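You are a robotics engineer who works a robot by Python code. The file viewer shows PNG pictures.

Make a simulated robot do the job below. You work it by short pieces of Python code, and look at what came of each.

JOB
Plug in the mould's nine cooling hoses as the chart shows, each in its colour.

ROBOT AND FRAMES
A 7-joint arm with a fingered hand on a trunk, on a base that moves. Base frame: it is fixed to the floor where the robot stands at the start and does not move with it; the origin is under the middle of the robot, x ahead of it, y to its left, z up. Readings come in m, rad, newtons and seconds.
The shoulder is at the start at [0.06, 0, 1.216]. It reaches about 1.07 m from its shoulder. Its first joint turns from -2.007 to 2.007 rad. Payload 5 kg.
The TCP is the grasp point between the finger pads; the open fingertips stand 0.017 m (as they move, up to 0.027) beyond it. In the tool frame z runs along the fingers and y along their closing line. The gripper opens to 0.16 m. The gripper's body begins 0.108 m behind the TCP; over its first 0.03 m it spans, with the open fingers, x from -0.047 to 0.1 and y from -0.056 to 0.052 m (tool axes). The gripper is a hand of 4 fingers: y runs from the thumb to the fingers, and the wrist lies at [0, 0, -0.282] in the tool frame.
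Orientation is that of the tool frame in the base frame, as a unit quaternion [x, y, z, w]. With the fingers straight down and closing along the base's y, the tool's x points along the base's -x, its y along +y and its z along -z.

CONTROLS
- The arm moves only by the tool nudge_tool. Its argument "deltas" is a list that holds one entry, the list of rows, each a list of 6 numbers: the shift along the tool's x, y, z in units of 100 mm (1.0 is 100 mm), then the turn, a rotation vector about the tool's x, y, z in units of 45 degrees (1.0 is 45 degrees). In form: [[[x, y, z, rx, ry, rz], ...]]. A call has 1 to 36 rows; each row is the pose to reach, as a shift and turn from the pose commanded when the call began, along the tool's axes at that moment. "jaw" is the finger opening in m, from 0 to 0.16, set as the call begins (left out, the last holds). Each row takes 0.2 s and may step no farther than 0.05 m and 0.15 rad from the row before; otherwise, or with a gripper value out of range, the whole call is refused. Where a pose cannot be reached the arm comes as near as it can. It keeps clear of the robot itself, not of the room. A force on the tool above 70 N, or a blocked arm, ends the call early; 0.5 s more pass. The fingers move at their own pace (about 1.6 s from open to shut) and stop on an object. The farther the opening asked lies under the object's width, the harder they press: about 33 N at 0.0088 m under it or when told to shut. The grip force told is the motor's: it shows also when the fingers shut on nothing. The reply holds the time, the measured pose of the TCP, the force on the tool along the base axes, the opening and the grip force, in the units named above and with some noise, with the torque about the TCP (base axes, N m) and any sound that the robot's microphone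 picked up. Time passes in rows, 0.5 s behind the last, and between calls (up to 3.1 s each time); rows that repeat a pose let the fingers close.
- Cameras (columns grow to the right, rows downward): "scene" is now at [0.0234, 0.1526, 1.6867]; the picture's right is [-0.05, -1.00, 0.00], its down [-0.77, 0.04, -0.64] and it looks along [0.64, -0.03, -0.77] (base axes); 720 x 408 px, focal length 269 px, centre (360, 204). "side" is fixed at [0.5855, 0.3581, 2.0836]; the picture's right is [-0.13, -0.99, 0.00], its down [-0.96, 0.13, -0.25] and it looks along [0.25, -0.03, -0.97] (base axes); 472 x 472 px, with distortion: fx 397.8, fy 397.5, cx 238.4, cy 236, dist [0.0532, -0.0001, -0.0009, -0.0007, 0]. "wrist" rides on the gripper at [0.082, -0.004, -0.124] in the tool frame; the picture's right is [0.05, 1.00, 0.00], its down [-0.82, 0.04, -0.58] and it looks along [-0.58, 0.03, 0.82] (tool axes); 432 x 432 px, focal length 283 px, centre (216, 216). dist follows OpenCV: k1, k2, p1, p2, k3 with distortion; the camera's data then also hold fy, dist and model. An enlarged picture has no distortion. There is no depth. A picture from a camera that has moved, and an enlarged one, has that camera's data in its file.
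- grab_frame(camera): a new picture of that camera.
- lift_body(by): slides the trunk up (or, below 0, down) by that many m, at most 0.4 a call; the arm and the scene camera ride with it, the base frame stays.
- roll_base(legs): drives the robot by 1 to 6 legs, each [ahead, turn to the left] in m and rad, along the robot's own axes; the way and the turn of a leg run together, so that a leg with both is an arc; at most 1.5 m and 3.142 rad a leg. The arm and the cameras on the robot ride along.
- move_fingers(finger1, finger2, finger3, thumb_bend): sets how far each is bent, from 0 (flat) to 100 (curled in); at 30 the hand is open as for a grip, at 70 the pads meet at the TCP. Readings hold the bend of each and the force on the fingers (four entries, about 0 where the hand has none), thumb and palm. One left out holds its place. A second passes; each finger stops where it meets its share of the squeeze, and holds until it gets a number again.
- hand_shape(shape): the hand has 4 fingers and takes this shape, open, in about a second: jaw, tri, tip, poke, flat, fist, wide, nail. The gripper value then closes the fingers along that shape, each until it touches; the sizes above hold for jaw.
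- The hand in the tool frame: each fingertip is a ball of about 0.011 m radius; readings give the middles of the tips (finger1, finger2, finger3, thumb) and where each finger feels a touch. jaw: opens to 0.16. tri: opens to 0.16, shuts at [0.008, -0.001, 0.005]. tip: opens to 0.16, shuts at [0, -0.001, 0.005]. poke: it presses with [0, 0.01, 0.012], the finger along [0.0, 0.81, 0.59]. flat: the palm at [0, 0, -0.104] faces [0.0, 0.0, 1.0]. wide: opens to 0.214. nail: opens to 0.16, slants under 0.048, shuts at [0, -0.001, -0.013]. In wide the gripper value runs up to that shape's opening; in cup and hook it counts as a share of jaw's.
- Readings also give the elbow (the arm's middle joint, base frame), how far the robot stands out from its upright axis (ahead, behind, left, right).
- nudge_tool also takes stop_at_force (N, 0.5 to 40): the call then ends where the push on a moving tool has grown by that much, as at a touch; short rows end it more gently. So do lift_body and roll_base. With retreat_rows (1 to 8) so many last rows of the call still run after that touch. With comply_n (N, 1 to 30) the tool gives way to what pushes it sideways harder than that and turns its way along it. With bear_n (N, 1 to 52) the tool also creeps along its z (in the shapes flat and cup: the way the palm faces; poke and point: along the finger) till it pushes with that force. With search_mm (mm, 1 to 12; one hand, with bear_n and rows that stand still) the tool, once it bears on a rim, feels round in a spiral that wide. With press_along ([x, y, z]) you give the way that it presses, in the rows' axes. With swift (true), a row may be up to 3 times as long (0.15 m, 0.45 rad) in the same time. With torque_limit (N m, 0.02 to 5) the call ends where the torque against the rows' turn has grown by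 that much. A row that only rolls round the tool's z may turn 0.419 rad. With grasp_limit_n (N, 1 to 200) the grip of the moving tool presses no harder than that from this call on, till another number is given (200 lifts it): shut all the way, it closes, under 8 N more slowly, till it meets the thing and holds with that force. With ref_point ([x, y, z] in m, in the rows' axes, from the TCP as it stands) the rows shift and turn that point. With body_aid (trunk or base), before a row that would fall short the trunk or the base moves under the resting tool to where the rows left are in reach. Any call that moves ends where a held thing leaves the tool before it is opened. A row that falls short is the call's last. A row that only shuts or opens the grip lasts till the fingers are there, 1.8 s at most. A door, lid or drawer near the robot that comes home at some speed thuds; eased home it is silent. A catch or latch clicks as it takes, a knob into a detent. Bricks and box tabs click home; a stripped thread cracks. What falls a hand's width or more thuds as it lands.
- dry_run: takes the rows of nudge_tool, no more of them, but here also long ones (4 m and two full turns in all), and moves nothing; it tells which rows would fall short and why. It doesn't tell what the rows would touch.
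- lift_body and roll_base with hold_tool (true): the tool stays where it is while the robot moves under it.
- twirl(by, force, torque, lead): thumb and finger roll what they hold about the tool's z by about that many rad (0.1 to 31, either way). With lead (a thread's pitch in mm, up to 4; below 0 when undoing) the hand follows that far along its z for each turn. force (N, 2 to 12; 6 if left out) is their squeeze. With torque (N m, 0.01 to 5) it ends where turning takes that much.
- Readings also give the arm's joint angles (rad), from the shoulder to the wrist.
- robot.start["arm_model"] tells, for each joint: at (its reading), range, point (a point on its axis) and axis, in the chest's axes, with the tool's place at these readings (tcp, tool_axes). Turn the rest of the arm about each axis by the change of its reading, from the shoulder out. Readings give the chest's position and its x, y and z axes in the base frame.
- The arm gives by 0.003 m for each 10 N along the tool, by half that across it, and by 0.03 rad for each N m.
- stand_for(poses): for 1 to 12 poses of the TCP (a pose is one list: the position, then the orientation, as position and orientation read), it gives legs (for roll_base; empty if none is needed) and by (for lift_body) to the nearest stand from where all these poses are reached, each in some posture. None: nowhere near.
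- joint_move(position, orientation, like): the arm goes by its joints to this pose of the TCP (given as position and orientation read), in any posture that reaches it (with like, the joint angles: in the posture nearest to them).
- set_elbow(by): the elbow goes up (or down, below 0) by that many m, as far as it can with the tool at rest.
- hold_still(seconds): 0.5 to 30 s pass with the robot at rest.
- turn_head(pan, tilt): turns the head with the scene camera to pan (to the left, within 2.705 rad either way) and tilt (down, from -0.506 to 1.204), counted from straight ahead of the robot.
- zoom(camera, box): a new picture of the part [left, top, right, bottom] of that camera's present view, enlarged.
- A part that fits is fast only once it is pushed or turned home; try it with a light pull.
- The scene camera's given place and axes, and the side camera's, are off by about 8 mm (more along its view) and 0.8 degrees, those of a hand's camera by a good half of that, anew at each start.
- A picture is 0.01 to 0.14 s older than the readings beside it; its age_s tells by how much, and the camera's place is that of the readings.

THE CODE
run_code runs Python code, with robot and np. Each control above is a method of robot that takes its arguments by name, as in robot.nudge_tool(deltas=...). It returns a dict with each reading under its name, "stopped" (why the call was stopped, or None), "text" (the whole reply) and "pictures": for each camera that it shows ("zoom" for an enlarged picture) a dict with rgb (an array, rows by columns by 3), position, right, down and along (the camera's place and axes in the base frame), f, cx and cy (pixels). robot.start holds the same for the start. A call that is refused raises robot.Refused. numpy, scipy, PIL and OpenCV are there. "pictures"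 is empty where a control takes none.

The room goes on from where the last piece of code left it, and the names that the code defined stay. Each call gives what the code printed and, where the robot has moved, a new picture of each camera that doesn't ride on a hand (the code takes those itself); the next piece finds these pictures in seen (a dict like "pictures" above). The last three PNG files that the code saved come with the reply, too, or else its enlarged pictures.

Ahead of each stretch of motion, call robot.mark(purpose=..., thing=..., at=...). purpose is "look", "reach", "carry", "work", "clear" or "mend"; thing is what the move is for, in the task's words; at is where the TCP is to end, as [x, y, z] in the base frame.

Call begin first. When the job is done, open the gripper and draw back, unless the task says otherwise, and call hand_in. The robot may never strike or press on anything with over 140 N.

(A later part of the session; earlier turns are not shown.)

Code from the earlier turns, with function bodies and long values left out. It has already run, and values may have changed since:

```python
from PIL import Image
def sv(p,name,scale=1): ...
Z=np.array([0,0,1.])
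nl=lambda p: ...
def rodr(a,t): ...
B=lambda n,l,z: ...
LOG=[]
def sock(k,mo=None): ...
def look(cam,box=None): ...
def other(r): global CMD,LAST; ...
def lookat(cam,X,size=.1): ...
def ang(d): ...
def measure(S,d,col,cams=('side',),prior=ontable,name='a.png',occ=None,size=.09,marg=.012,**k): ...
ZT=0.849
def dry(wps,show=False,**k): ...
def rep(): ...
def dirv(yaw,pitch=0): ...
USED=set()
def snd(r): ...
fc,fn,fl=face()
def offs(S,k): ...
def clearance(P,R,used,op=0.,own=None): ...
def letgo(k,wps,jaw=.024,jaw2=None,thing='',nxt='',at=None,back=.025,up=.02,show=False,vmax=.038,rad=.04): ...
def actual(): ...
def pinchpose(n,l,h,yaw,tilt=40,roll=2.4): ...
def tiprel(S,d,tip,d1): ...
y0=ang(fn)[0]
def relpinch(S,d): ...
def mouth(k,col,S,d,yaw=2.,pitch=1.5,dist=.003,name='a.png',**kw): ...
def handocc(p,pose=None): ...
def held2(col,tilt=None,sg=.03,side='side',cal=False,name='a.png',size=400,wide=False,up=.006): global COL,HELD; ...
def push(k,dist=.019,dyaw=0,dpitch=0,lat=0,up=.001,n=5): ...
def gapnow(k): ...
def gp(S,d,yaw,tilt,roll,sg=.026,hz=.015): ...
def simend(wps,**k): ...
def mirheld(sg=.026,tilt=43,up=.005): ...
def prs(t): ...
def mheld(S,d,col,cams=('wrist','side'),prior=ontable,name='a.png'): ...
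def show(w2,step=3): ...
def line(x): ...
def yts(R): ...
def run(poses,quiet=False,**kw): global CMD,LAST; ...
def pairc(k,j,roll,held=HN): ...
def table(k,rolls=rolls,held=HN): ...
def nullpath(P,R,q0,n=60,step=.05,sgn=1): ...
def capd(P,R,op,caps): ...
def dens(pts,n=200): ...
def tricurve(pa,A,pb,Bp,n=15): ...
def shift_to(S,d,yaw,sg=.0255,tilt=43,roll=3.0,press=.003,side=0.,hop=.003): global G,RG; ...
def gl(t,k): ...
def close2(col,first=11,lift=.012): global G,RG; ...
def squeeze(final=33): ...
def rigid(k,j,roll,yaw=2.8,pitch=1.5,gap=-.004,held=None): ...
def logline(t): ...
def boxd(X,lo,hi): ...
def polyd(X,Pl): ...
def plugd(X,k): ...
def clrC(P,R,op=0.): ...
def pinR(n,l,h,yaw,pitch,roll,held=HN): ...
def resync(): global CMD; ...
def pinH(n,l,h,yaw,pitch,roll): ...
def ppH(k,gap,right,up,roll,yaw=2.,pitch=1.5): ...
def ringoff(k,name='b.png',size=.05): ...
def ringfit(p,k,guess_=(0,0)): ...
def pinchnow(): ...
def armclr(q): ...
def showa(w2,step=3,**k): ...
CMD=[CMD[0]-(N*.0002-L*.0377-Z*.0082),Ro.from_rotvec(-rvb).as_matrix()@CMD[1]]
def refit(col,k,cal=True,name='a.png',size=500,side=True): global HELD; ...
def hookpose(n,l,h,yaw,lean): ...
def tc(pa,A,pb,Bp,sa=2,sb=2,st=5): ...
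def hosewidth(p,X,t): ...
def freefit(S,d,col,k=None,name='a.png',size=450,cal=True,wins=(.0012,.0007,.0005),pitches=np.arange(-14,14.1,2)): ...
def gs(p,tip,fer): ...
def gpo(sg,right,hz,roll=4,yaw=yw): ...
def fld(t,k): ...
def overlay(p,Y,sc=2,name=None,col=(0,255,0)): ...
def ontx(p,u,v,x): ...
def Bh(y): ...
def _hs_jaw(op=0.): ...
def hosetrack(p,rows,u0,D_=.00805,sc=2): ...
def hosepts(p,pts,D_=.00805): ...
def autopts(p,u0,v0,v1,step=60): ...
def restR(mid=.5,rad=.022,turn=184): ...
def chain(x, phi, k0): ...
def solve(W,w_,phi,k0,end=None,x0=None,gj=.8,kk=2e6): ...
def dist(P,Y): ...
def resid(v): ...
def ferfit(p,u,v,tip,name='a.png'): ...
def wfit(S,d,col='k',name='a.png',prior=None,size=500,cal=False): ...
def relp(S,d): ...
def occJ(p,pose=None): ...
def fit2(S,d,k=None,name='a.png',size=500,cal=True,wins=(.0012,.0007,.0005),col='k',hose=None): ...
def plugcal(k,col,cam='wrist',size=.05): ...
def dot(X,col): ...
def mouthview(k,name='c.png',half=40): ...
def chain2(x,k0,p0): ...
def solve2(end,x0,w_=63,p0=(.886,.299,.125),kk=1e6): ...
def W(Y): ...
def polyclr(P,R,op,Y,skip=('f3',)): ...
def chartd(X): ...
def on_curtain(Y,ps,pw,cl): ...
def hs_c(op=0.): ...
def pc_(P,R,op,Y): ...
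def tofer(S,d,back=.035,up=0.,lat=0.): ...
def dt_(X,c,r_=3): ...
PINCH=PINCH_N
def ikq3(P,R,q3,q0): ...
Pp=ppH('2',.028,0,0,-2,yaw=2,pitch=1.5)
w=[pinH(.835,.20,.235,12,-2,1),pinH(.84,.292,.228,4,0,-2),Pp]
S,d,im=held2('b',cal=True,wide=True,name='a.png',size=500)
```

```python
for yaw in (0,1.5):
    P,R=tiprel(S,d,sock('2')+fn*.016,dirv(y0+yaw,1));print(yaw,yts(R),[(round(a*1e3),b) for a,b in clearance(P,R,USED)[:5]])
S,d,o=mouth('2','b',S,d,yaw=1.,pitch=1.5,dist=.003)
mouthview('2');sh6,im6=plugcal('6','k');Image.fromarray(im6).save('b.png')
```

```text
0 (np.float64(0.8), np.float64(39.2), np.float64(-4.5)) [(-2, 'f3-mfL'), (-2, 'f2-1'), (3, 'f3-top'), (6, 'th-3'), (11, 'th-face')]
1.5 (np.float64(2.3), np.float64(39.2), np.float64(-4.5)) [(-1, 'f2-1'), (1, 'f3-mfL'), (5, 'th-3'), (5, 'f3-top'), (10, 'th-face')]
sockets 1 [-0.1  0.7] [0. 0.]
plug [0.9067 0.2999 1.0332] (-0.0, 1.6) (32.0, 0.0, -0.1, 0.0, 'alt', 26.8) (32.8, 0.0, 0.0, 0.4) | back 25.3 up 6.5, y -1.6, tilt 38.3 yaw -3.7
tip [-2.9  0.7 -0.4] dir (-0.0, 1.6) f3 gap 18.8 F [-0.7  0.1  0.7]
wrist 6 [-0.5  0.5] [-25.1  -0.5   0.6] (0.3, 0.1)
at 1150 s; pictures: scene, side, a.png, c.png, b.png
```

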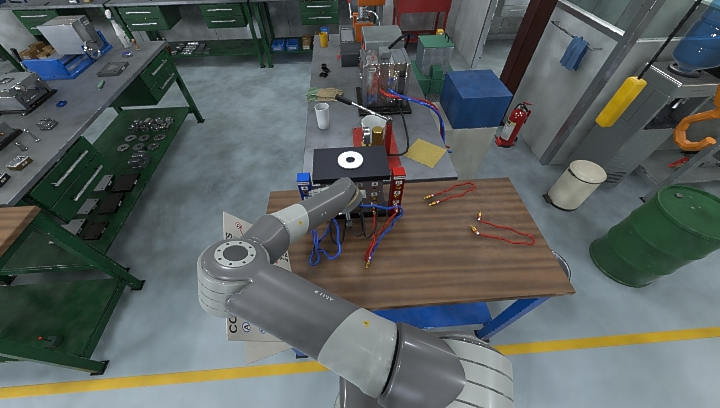

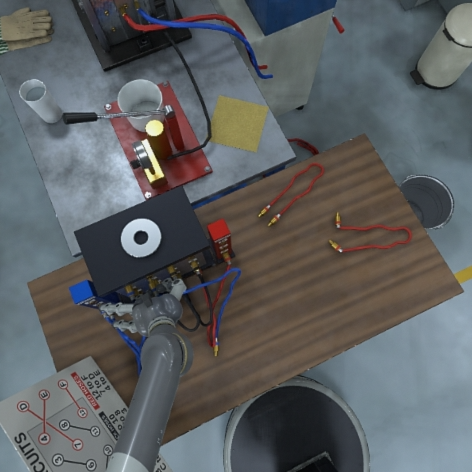

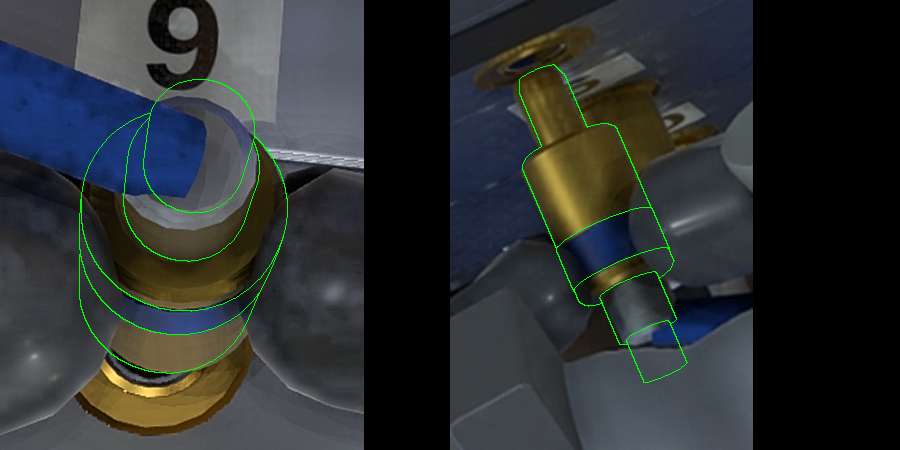

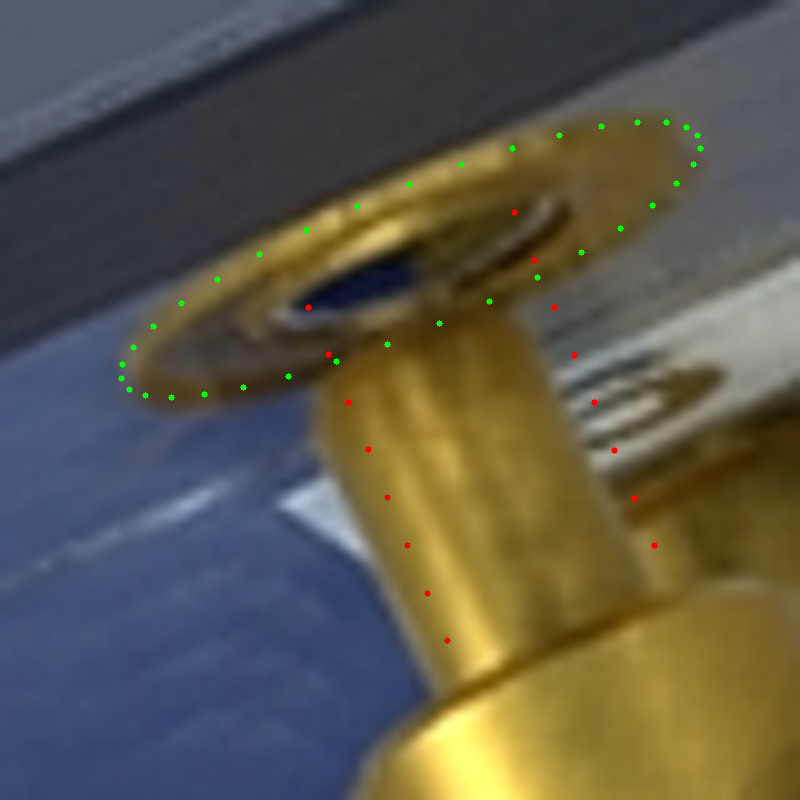

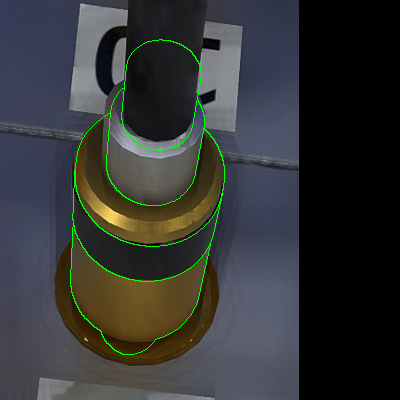

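```python
robot.mark(purpose='work',thing='blue hose plug into port 2',at=(CMD[0]+fn*.02).tolist())
def feed2(k,S,d,lat=0.,up=0.,dyaw=0.,dpitch=0.,droll=0.,gap2=.0045,stop=7):
    P0,R0=CMD[0].copy(),CMD[1].copy();tip=S+d*.014;c=sock(k);perp=lambda v:v-fn*(v@fn)
    e=-perp(tip-c)+fl*lat+Z*up;g=(c-S)@fn;Rm=rodr(fn,np.radians(droll))@rodr(Z,np.radians(dyaw))@rodr(fl,-np.radians(dpitch))
    P1=tip+Rm@(P0-tip)+e;R1=Rm@R0
    gs_=[x for x in (.024,.0195,.0165) if x<g-.0003]+[.0135,.0115,.0095,.0075,gap2]
    r=run([(P1+fn*(g-gg),R1) for gg in gs_],stop_at_force=stop);snd(r);return r
g0=(sock('2')-S)@fn-gapnow('2')
r=feed2('2',S,d,lat=-.0004,dyaw=1.8,dpitch=-.5,droll=2);rep()
print('gap',(gapnow('2')+g0)*1e3,[(round(a*1e3,1),b) for a,b in clearance(*actual(),USED)[:4]],nl(np.array(r['force'])))
mouthview('2');sv(lookat('wrist',sock('2')-fn*.02,.07),'b.png',1.5)
```

```text
t 1151.9 nl [0.8997 0.2998 1.0312] err [0. 0. 0.] F [ 2.7 -1.9  2.1] T [-0.02 -0.05 -0.1 ] gap 0.1327 grip 29.1 q [-1.15  1.38 -1.14  1.86 -0.7  -0.83  0.56] STOP stopped in row 6: the force on the tool changed by as much as was asked; the commanded pose now lies on the row's line, as far along as the tool got 
  >> ["stopped in row 6: the force on the tool changed by as much as was asked; the commanded pose now lies on the row's line, as far along as the tool got"]
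 pinch z 1.0415 ff [0.0, 27.3, 0.1, 0.0, 30.5, 0.1] touch [None, [-0.001, 0.0064, -0.0038], None, [-0.002, -0.0113, -0.0036]] tips [[29.9, 125.1, -15.8], [-0.5, 12.8, -10.9], [-31.1, 126.0, -16.3], [0.0, -19.7, -13.2]]
gap 6.070146350570259 [(np.float64(2.3), 'th-3'), (np.float64(7.1), 'f2-1'), (np.float64(11.7), 'f3-mfL'), (np.float64(12.0), 'f3-top')] [ 2.7344 -1.9399  2.1   ]
at 1152 s; pictures: scene, side, c.png, b.png
```

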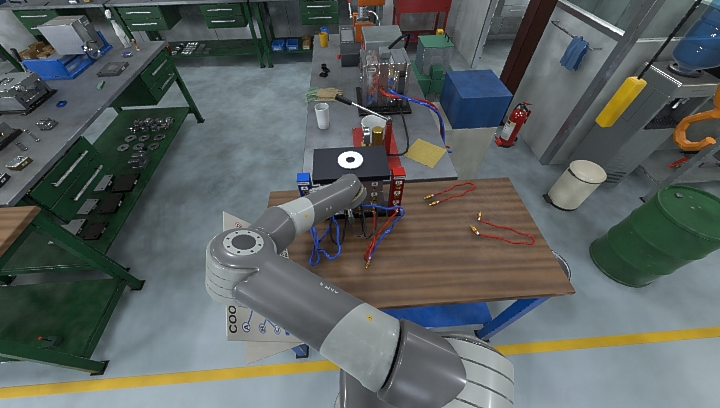

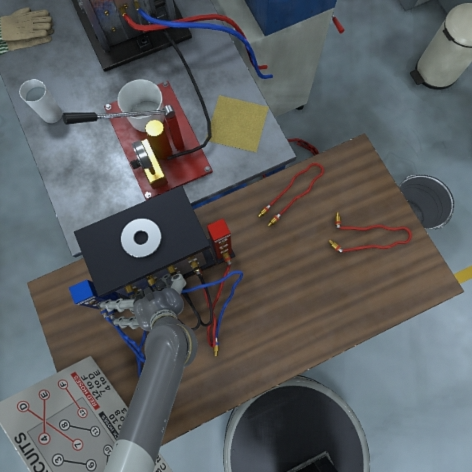

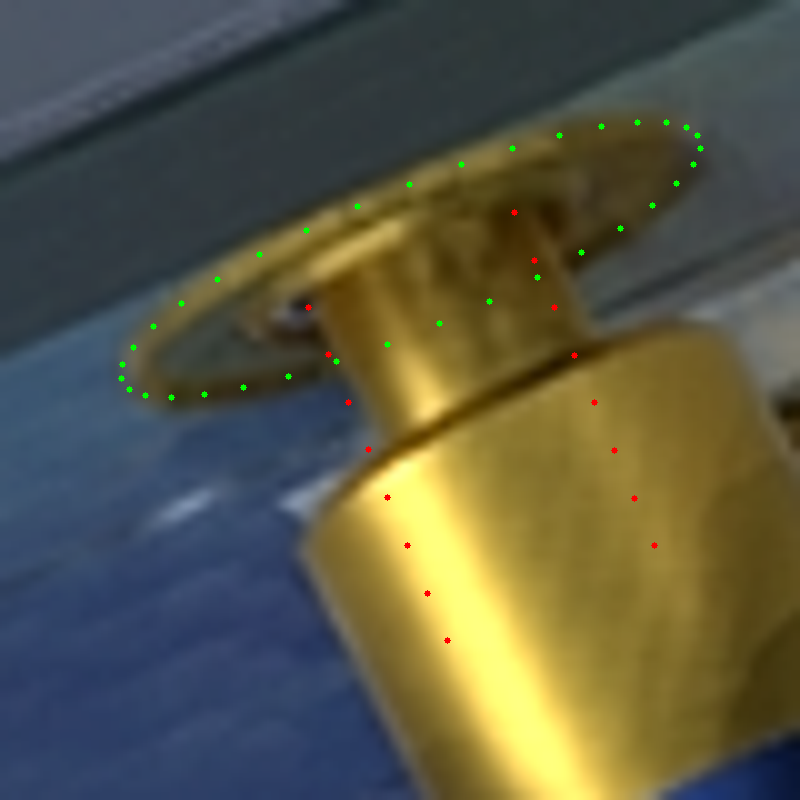

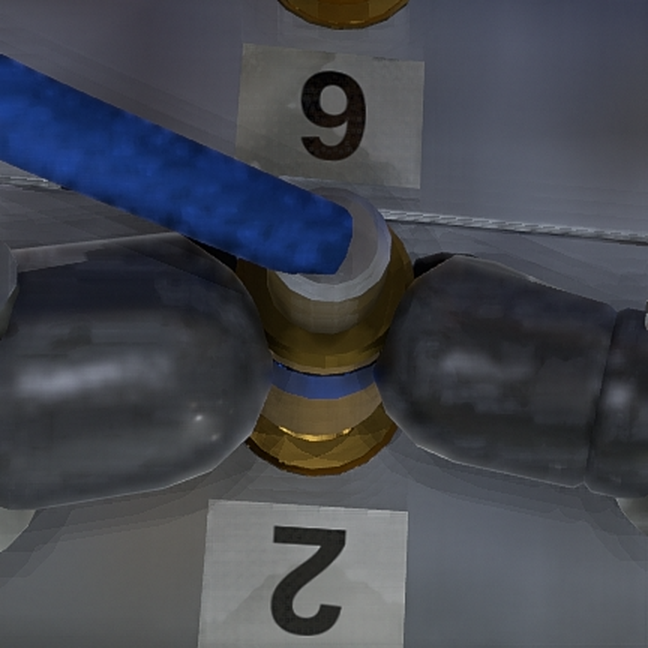

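```python
r=push('2',dist=.0195,dyaw=0,dpitch=-.5,up=0)
sv(lookat('side',sock('2')-fn*.02,.09),'a.png',1);sv(look('wrist'),'b.png',2)
```

```text
t 1153.4 nl [0.9109 0.3015 1.0333] err [-8.1986  1.7923  2.1527] F [-14.4   0.6   2.5] T [-0.03 -0.01 -0.11] gap 0.1327 grip 30.6 q [-1.12  1.38 -1.14  1.81 -0.75 -0.82  0.59]  {'heard': 'snap'}
  ff [0.1, 31.0, 0.0, 0.0, 29.9, 0.0] f3 gap 0.3 heard snap
at 1153 s; pictures: scene, side, a.png, b.png
```

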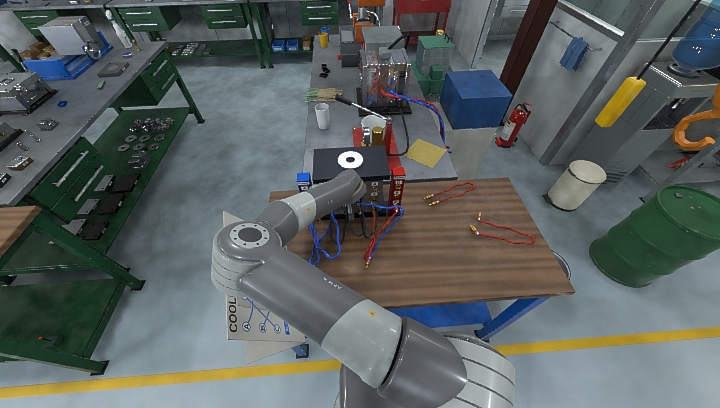

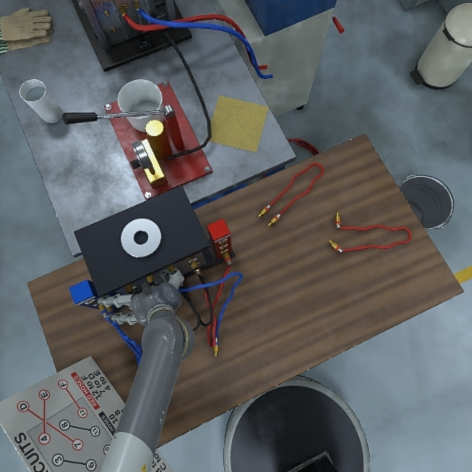

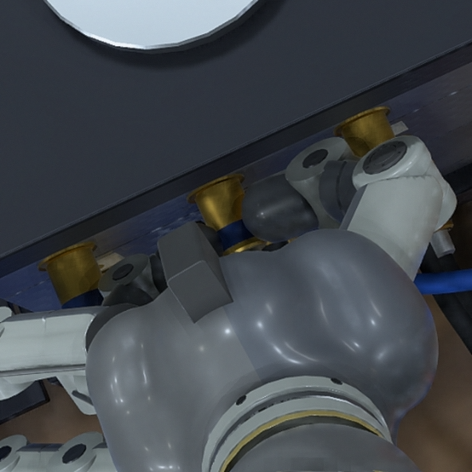

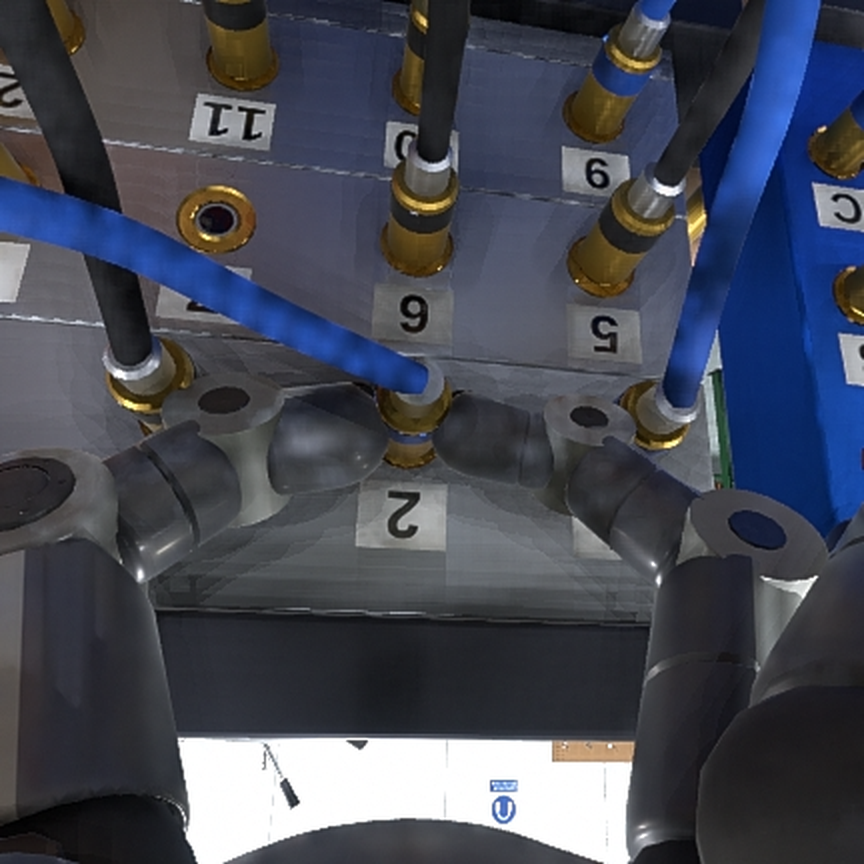

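```python
p2=lookat('side',B(.68,.21,ZT),.12);sv(p2,'b.png',2);pc=lookat('scene',B(.70,.2,ZT+.02),.15);sv(pc,'c.png',1.5)
ps=lookat('side',B(.75,.2,ZT+.05),.45)
S,d=gs(ps,(485/2,677/2),(488/2,566/2));S,d,_=measure(S,d,'b',name='a.png')
yb=ang(d)[0]%360;print(yb)
x_=nl(S-d*.008)-[0,0,ZT]
w=[pinchpose(.85,.295,.235,4,34,0),pinchpose(.76,.28,.25,35,18,2),pinchpose(.69,.25,.22,100,0,2),pinchpose(x_[0]-.01,x_[1],.10,yb,-8,3),pinchpose(x_[0],x_[1],.016,yb,-8,3),pinchpose(.59,.245,.016,185,10,3),pinchpose(.60,.245,.016,185,40,3)]
showa(w,step=3)
```

```text
plug [0.677  0.2295 0.8581] (154.1, -0.1) 249
154.1
[0.901 0.297 0.2  ] [-1.11  1.36 -1.14  1.82 -0.78 -0.83  0.61  0.  ] (0.278, array([0.43, 0.46, 1.43])) (205, 'f1')
[0.829 0.291 0.239] [-1.15  1.19 -1.18  1.99 -0.93 -1.03  0.57  0.  ] (0.337, array([0.41, 0.45, 1.5 ])) (220, 'f1')
[0.773 0.282 0.247] [-1.1   1.12 -1.21  2.   -1.1  -1.29  0.43  0.  ] (0.375, array([0.42, 0.43, 1.52])) (235, 'f3')
[0.742 0.272 0.242] [-1.08  1.15 -1.24  1.97 -1.21 -1.44  0.21  0.  ] (0.371, array([0.43, 0.43, 1.51])) (242, 'f3')
[0.719 0.262 0.233] [-1.1   1.21 -1.27  1.94 -1.28 -1.51 -0.05  0.  ] (0.348, array([0.43, 0.45, 1.49])) (262, 'f3')
[0.696 0.252 0.221] [-1.16  1.29 -1.3   1.94 -1.34 -1.55 -0.34  0.  ] (0.315, array([0.41, 0.46, 1.46])) (293, 'f3')
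[0.686 0.243 0.184] [-1.22  1.4  -1.3   1.97 -1.29 -1.48 -0.73  0.  ] (0.265, array([0.39, 0.48, 1.42])) (310, 'th')
[0.679 0.233 0.135] [-1.29  1.54 -1.26  2.02 -1.16 -1.39 -1.17  0.  ] (0.209, array([0.37, 0.5 , 1.37])) (278, 'th')
[0.678 0.226 0.064] [-1.31  1.69 -1.18  2.   -1.   -1.3  -1.49  0.  ] (0.153, array([0.36, 0.5 , 1.31])) (238, 'th')
[0.647 0.233 0.016] [-1.31  1.75 -1.11  1.95 -0.95 -1.35 -1.67  0.  ] (0.133, array([0.36, 0.49, 1.28])) (204, 'th')
[0.597 0.244 0.016] [-1.31  1.75 -1.09  1.93 -1.02 -1.52 -1.84  0.  ] (0.132, array([0.36, 0.49, 1.28])) (178, 'th')
[0.598 0.245 0.016] [-1.07  1.74 -1.06  1.59 -1.26 -1.78 -1.59  0.  ] (0.17, array([0.44, 0.45, 1.28])) (178, 'th')
[0.6   0.245 0.016] [-0.97  1.74 -1.03  1.44 -1.33 -1.89 -1.47  0.  ] (0.188, array([0.47, 0.43, 1.28])) (179, 'th')
36 every row is in reach
at 1153 s; pictures: scene, side, b.png, c.png, a.png
```

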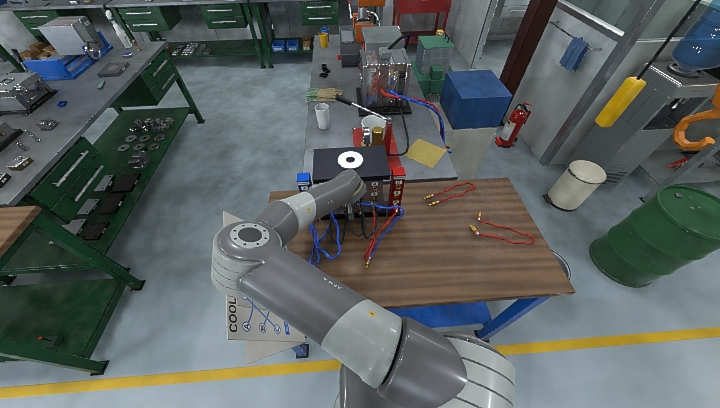

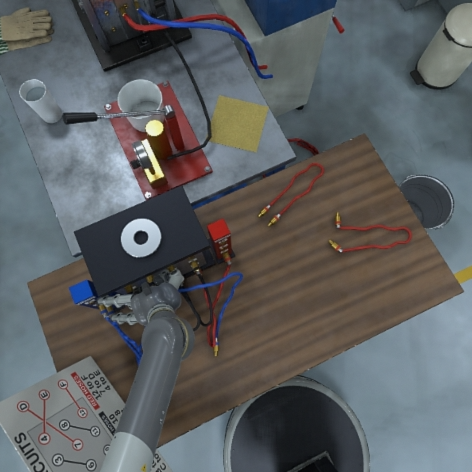

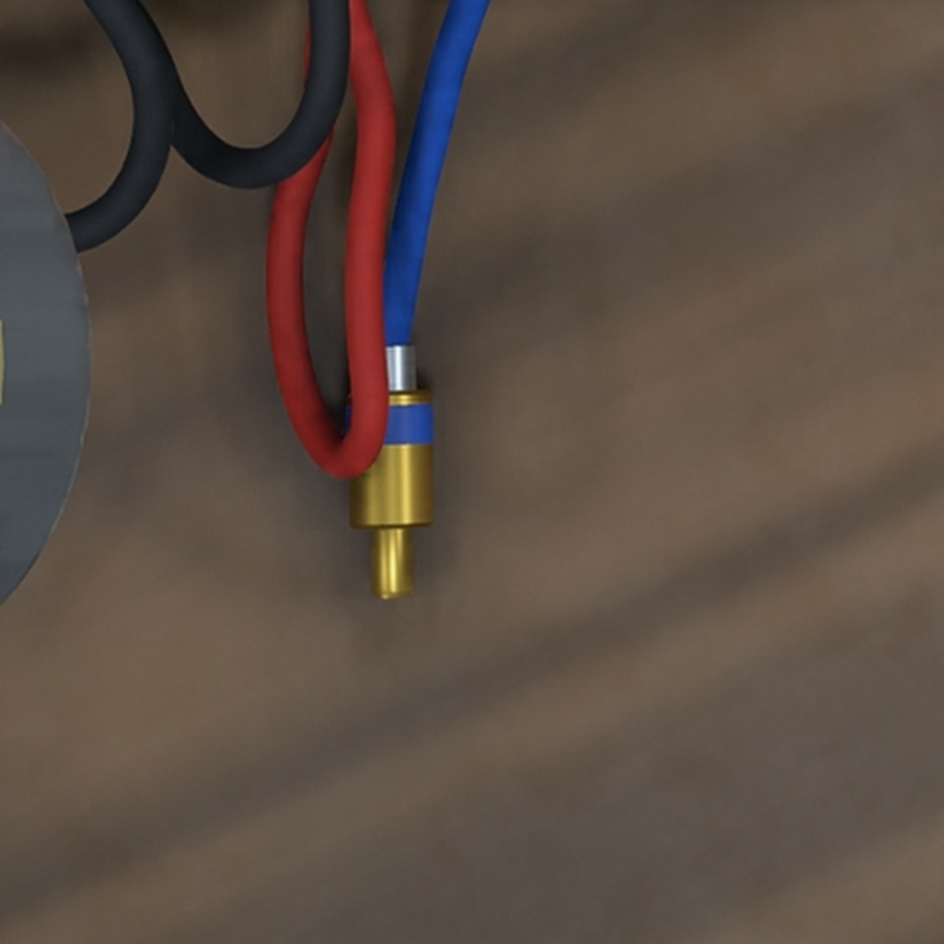

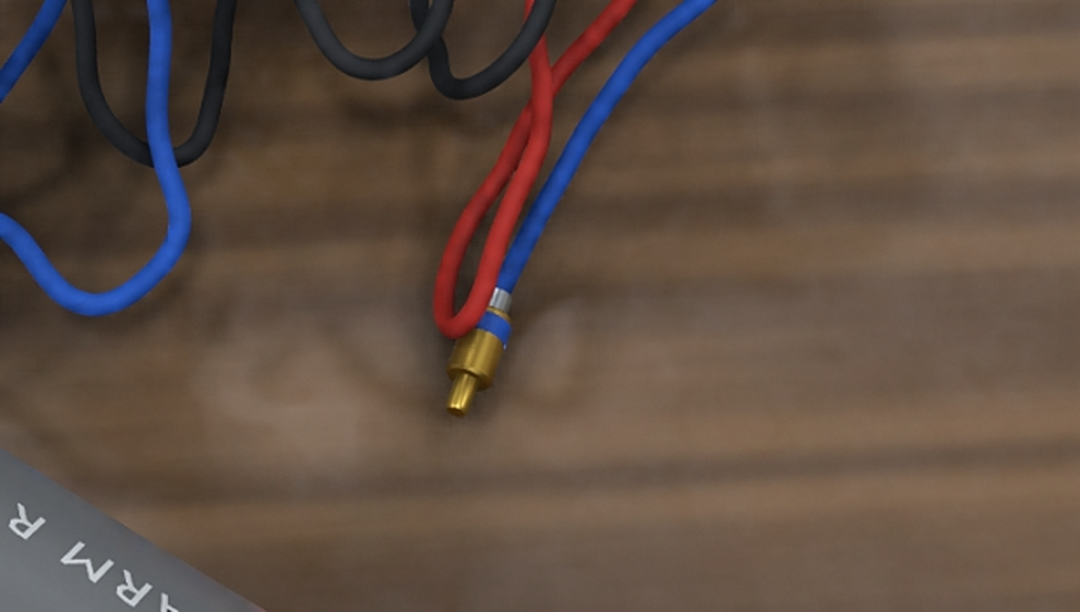

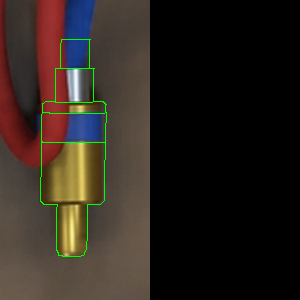

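```python
Sb,db=S.copy(),d.copy()
Gn,Rn=gp(Sb,db,yb+1.5,-6,3,sg=-.004,hz=.0162)
w=[pinchpose(.84,.295,.24,4,34,0),pinchpose(.76,.28,.25,35,18,2),pinchpose(.685,.25,.22,100,0,2),(Gn+Z*.09,Rn),(Gn+Z*.028,Rn)]
r=letgo('2',w,jaw=.021,jaw2=.028,thing='blue hose plug in port 2',nxt='last blue hose, second plug',at=Gn,back=.022,up=.022);rep()
S,d,im=measure(Sb,db,'b',cams=('wrist',),occ=handocc,name='a.png');relpinch(S,d);sv(look('wrist'),'b.png',2);sv(lookat('side',B(.78,.24,ZT+.08),.42),'c.png',2)
```

```text
t 1161.1 nl [0.6737 0.2282 0.8795] err [ 0.3441  0.352  -1.0355] F [-0.4 -0.3  1. ] T [ 0.01 -0.01  0.  ] gap 0.0279 grip 0.0 q [-1.31  1.71 -1.15  1.97 -0.97 -1.31 -1.51]  
 pinch z 0.8924 ff [0.0, 0.0, 0.0, 0.0, 0.1, 0.0] touch None tips [[29.9, 125.1, -15.8], [0.2, 24.1, -11.0], [-30.4, 123.5, -14.9], [0.2, -26.7, -12.8]]
plug [0.6766 0.2302 0.8581] (154.0, 1.4) 392
pinch back -3.7 left -0.9 up 34.2 | tilt -7.8 yaw -1.2
at 1161 s; pictures: scene, side, a.png, b.png, c.png
```

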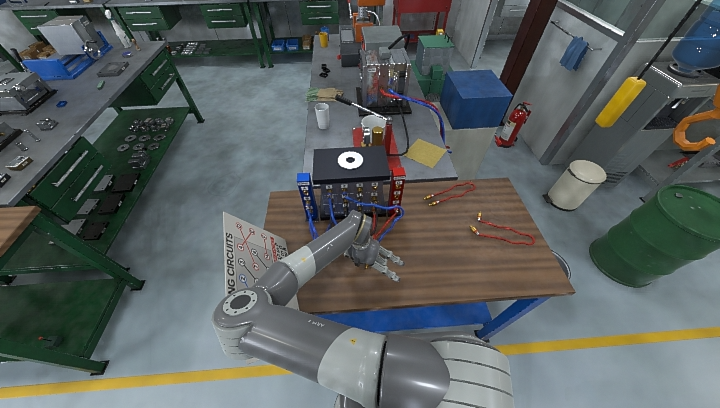

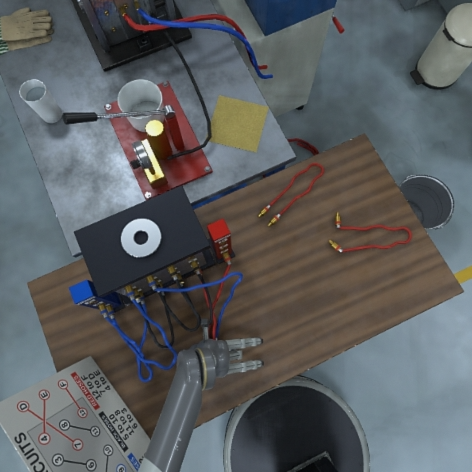

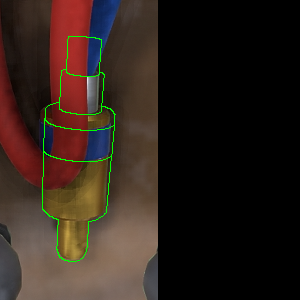

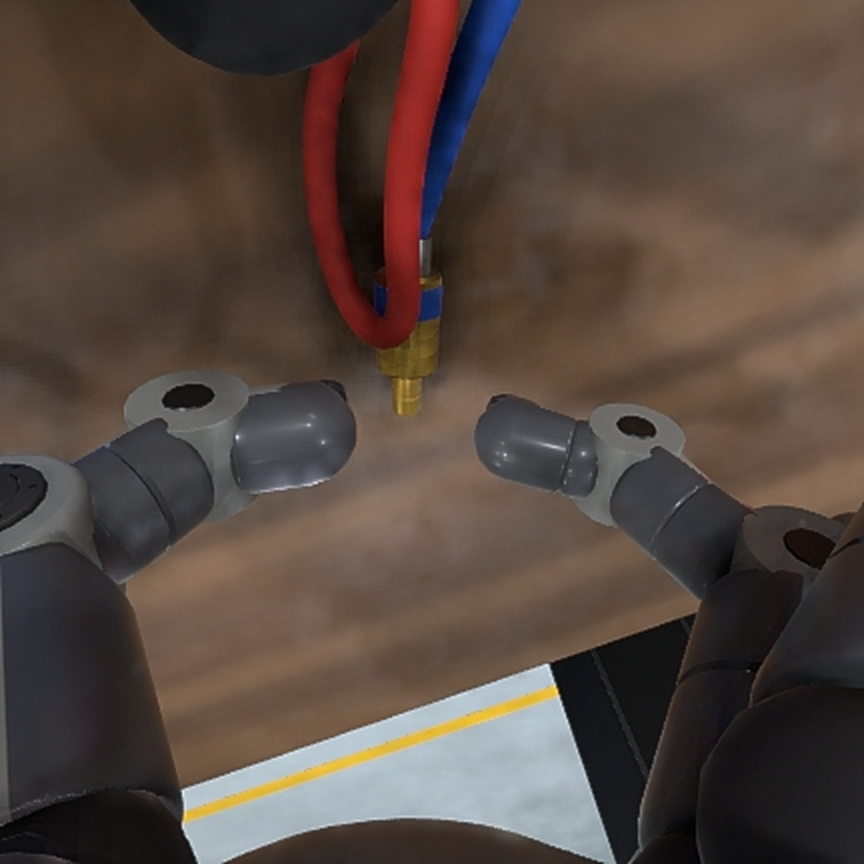

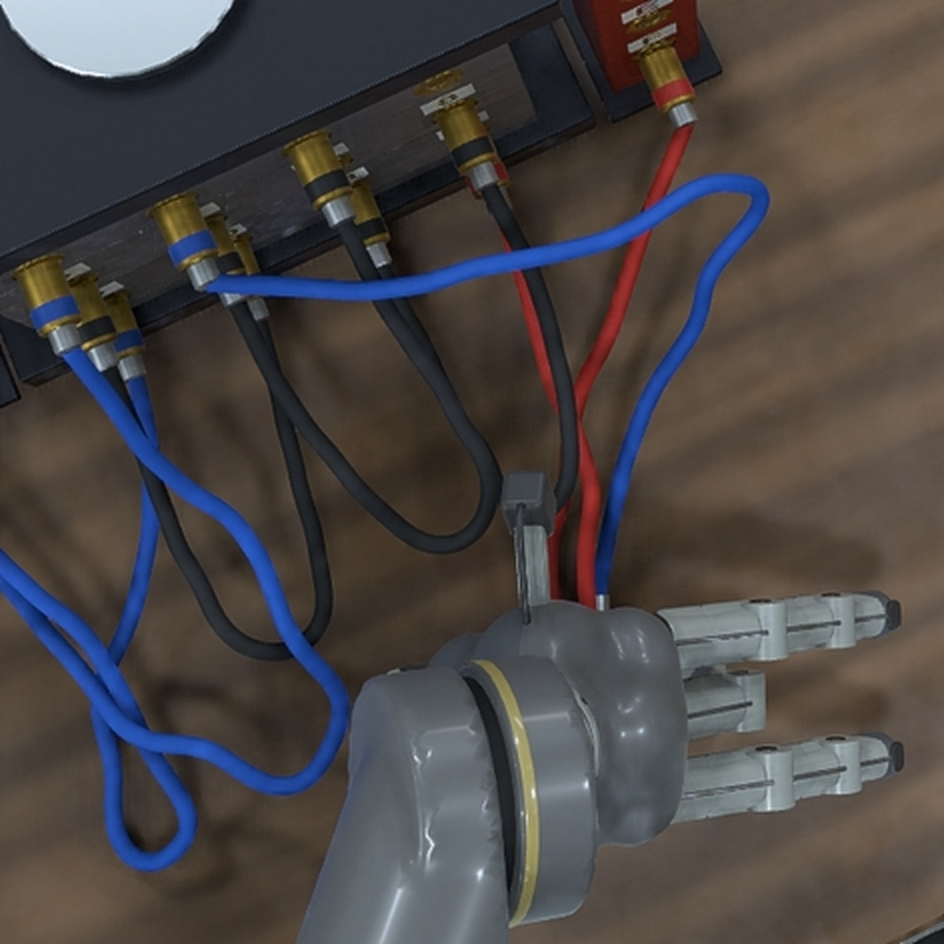

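```python
Gn,Rn=gp(S,d,yb+1.5,-10,3.5,sg=-.005,hz=.0162)
r=run(dry([(Gn+Z*.012+d*.003,Rn),(Gn+Z*.003,Rn)],vmax=.01,rad=.005),quiet=True)
r=run([(Gn,Rn),(Gn-Z*.003,Rn)],stop_at_force=2.5);rep()
r=run([tuple(CMD)],jaw=0.,grasp_limit_n=8);rep();print(r['finger_gap'])
sv(look('wrist',[120,100,300,280]),'b.png',2)
```

```text
t 1163.1 nl [0.6728 0.2289 0.8524] err [0. 0. 0.] F [-0.4  0.6  1.3] T [0.06 0.   0.02] gap 0.0282 grip 0.0 q [-1.36  1.78 -1.11  1.96 -0.91 -1.23 -1.52] STOP stopped in row 2: the force on the tool changed by as much as was asked; the commanded pose now lies on the row's line, as far along as the tool got 
 pinch z 0.8646 ff [0.1, 0.0, 0.1, 0.0, 0.9, 0.0] touch [None, None, None, [-0.008, -0.0291, -0.0023]] tips [[29.9, 125.1, -15.8], [0.2, 24.1, -11.0], [-30.4, 123.5, -14.9], [0.0, -26.7, -14.1]]
t 1164.8 nl [0.6729 0.2289 0.852 ] err [ 0.0951 -0.0309 -0.4   ] F [ 0.8  0.5 -0.6] T [-0.    0.02  0.  ] gap 0.0058 grip 5.2 q [-1.36  1.78 -1.11  1.96 -0.91 -1.23 -1.52]  
 pinch z 0.8644 ff [0.0, 2.4, 0.0, 0.0, 2.7, 0.0] touch [None, [0.0013, 0.0012, -0.0073], None, [0.0015, -0.0089, -0.0074]] tips [[30.4, 114.8, -7.3], [0.3, 9.0, -14.4], [-30.1, 115.3, -7.2], [-0.1, -17.6, -14.6]]
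0.0058
at 1165 s; pictures: scene, side, b.png
```

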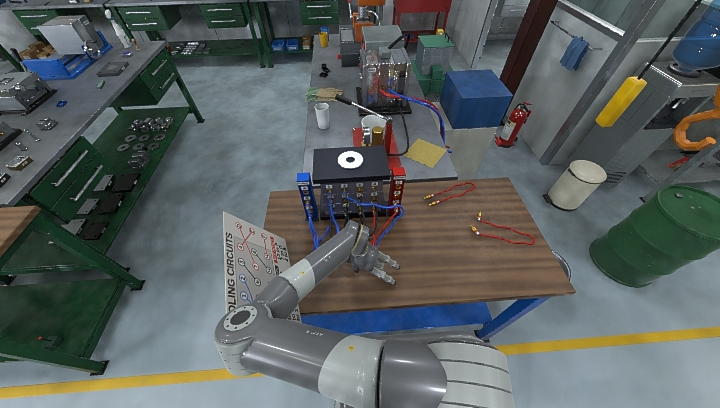

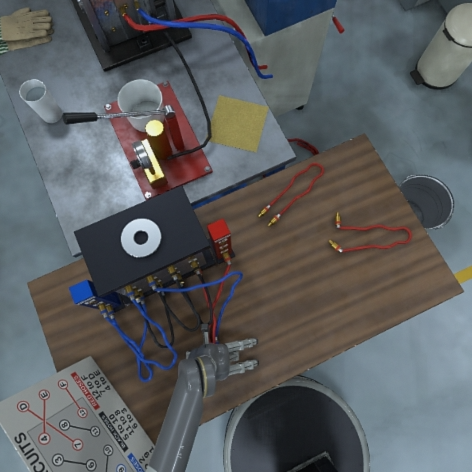

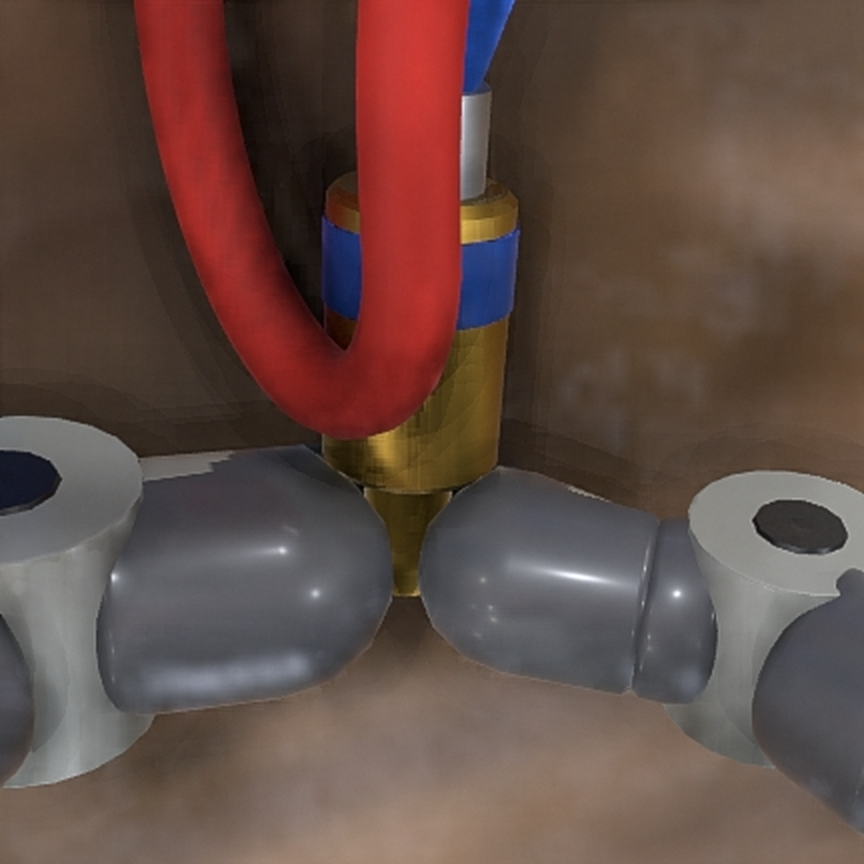

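```python
other(robot.move_fingers(finger1=0,finger3=0));rep()
tg=pinchpose(.566,.25,.0178,185,-4,3.5)
robot.mark(purpose='carry',thing='last blue hose, second plug slid into the open',at=tg[0].tolist())
r=run(dry([pinchpose(.645,.243,.0178,160,-9,3.5),pinchpose(.60,.252,.0178,176,-6,3.5),tg],vmax=.014,rad=.03));rep()
sv(look('wrist'),'b.png',2);sv(lookat('side',B(.72,.24,ZT+.05),.45),'c.png',2)
```

```text
pinch z 0.8648 ff [0.0, 1.8, 0.0, 0.0, 1.7, 0.1] touch [None, [0.0004, 0.0016, -0.0096], None, [-0.0002, -0.0054, -0.0084]] tips [[30.0, 118.8, -10.1], [0.1, 9.9, -12.4], [-29.8, 119.5, -9.6], [0.6, -16.0, -15.0]]
t 1168.1 nl [0.5685 0.2461 0.8536] err [ 1.2889 -0.7866 -0.5241] F [ 0.1  0.2 -0.1] T [-0.01 -0.03  0.01] gap 0.1299 grip 0.5 q [-1.6   1.79 -1.02  2.22 -0.68 -1.36 -2.03]  
 pinch z 0.8667 ff [0.1, 0.9, 0.0, 0.0, 1.0, 0.1] touch [None, [0.002, 0.0012, -0.0063], None, [-0.0002, -0.0064, -0.005]] tips [[29.8, 126.8, -15.5], [-0.2, 10.0, -12.4], [-30.2, 126.7, -16.0], [0.6, -16.0, -15.0]]
at 1168 s; pictures: scene, side, b.png, c.png
```

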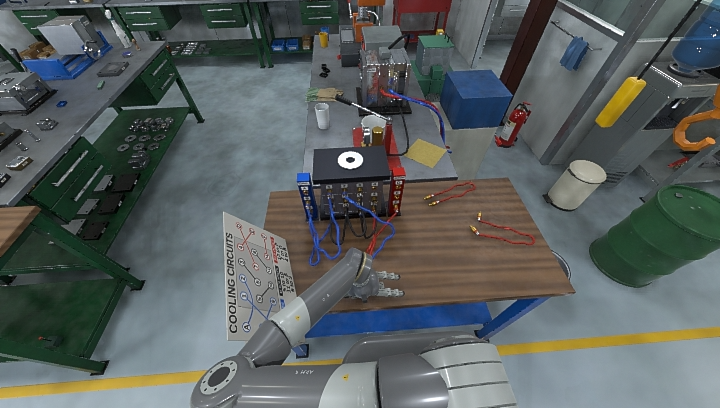

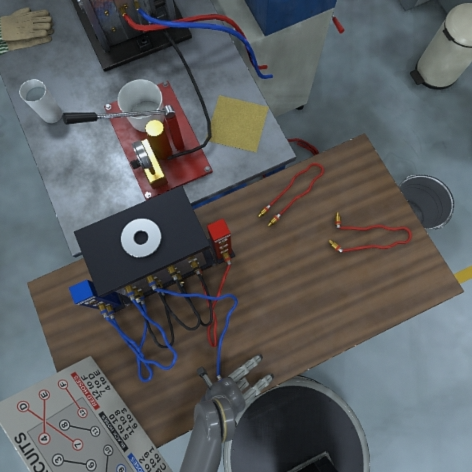

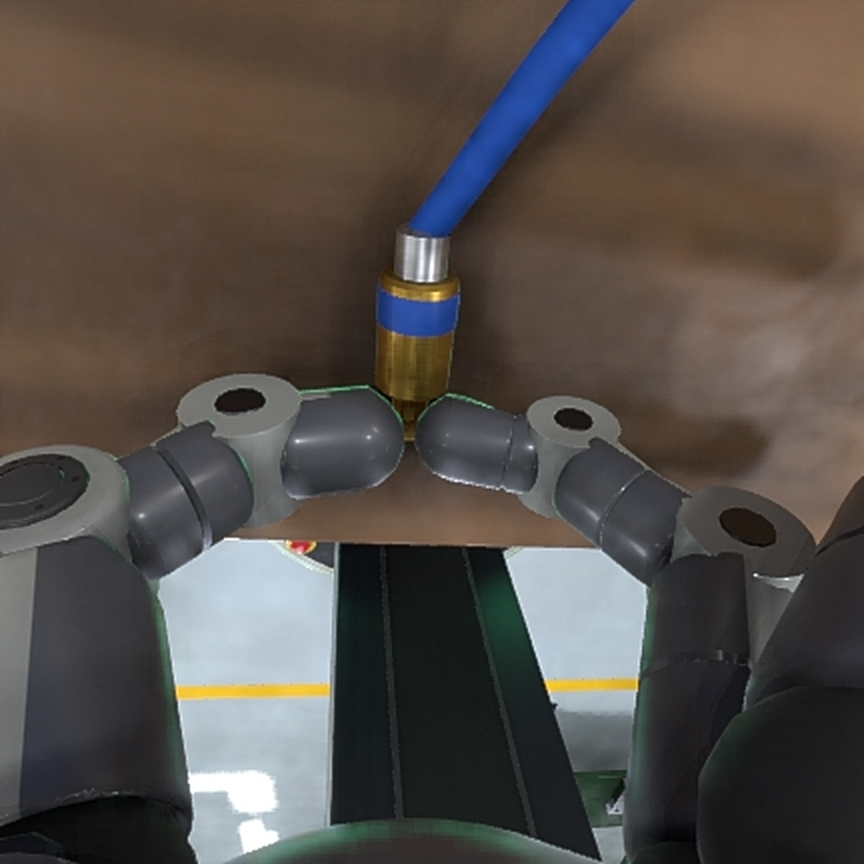

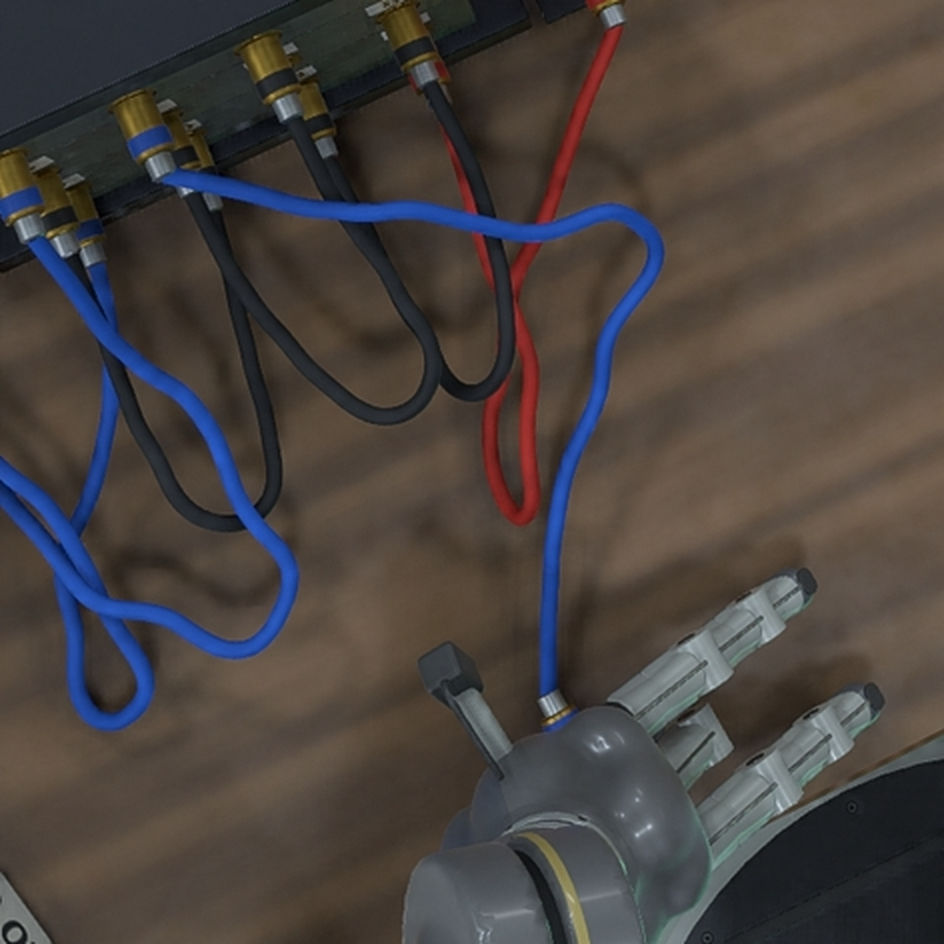

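```python
P,R=actual();m=P+R@PINCH;d=dirv(184,0);S=m-d*.005;S[2]=ZT+.0089
S,d,im=measure(S,d,'b',cams=('wrist',),occ=handocc,name='a.png');relpinch(S,d)
yw=ang(d)[0]%360+1.5
G,RG=gp(S,d,yw,42,3,sg=.026,hz=.0162)
robot.mark(purpose='reach',thing='last blue hose, second plug',at=G.tolist())
x0=nl(CMD[0]+CMD[1]@PINCH)-[0,0,ZT];x1=nl(G+RG@PINCH)-[0,0,ZT]
r=run([tuple(CMD)]*2+dry([pinchpose(x0[0]+.004,x0[1],.02,yw,8,3),pinchpose(x1[0],x1[1],.0205,yw,42,3)],rad=.005,wmax=.11),jaw=.028,grasp_limit_n=30);rep()
S,d,im=measure(S,d,'b',cams=('wrist',),occ=handocc,name='a.png');relpinch(S,d);sv(look('wrist'),'b.png',2);sv(lookat('side',B(.72,.24,ZT+.05),.45),'c.png',2)
```

```text
plug [0.5747 0.2512 0.8581] (-179.6, -0.5) 182
pinch back -8.1 left 1.1 up 8.6 | tilt -4.2 yaw -4.5
t 1171.9 nl [0.5936 0.248  0.8611] err [ 1.39   -0.1615  1.031 ] F [-0.  -0.7 -0.4] T [0.02 0.03 0.  ] gap 0.0266 grip 0.0 q [-0.94  1.73 -1.02  1.42 -1.32 -1.94 -1.4 ]  
 pinch z 0.8707 ff [0.0, 0.0, 0.0, 0.1, 0.1, 0.0] touch None tips [[31.0, 124.4, -16.2], [-0.1, 25.4, -11.5], [-30.0, 124.8, -14.4], [-0.6, -27.1, -14.5]]
plug [0.5527 0.1973 0.858 ] (-171.5, -0.0) 55
pinch back 56.3 left -44.9 up 12.7 | tilt 42.4 yaw 4.0
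at 1172 s; pictures: scene, side, a.png, b.png, c.png
```

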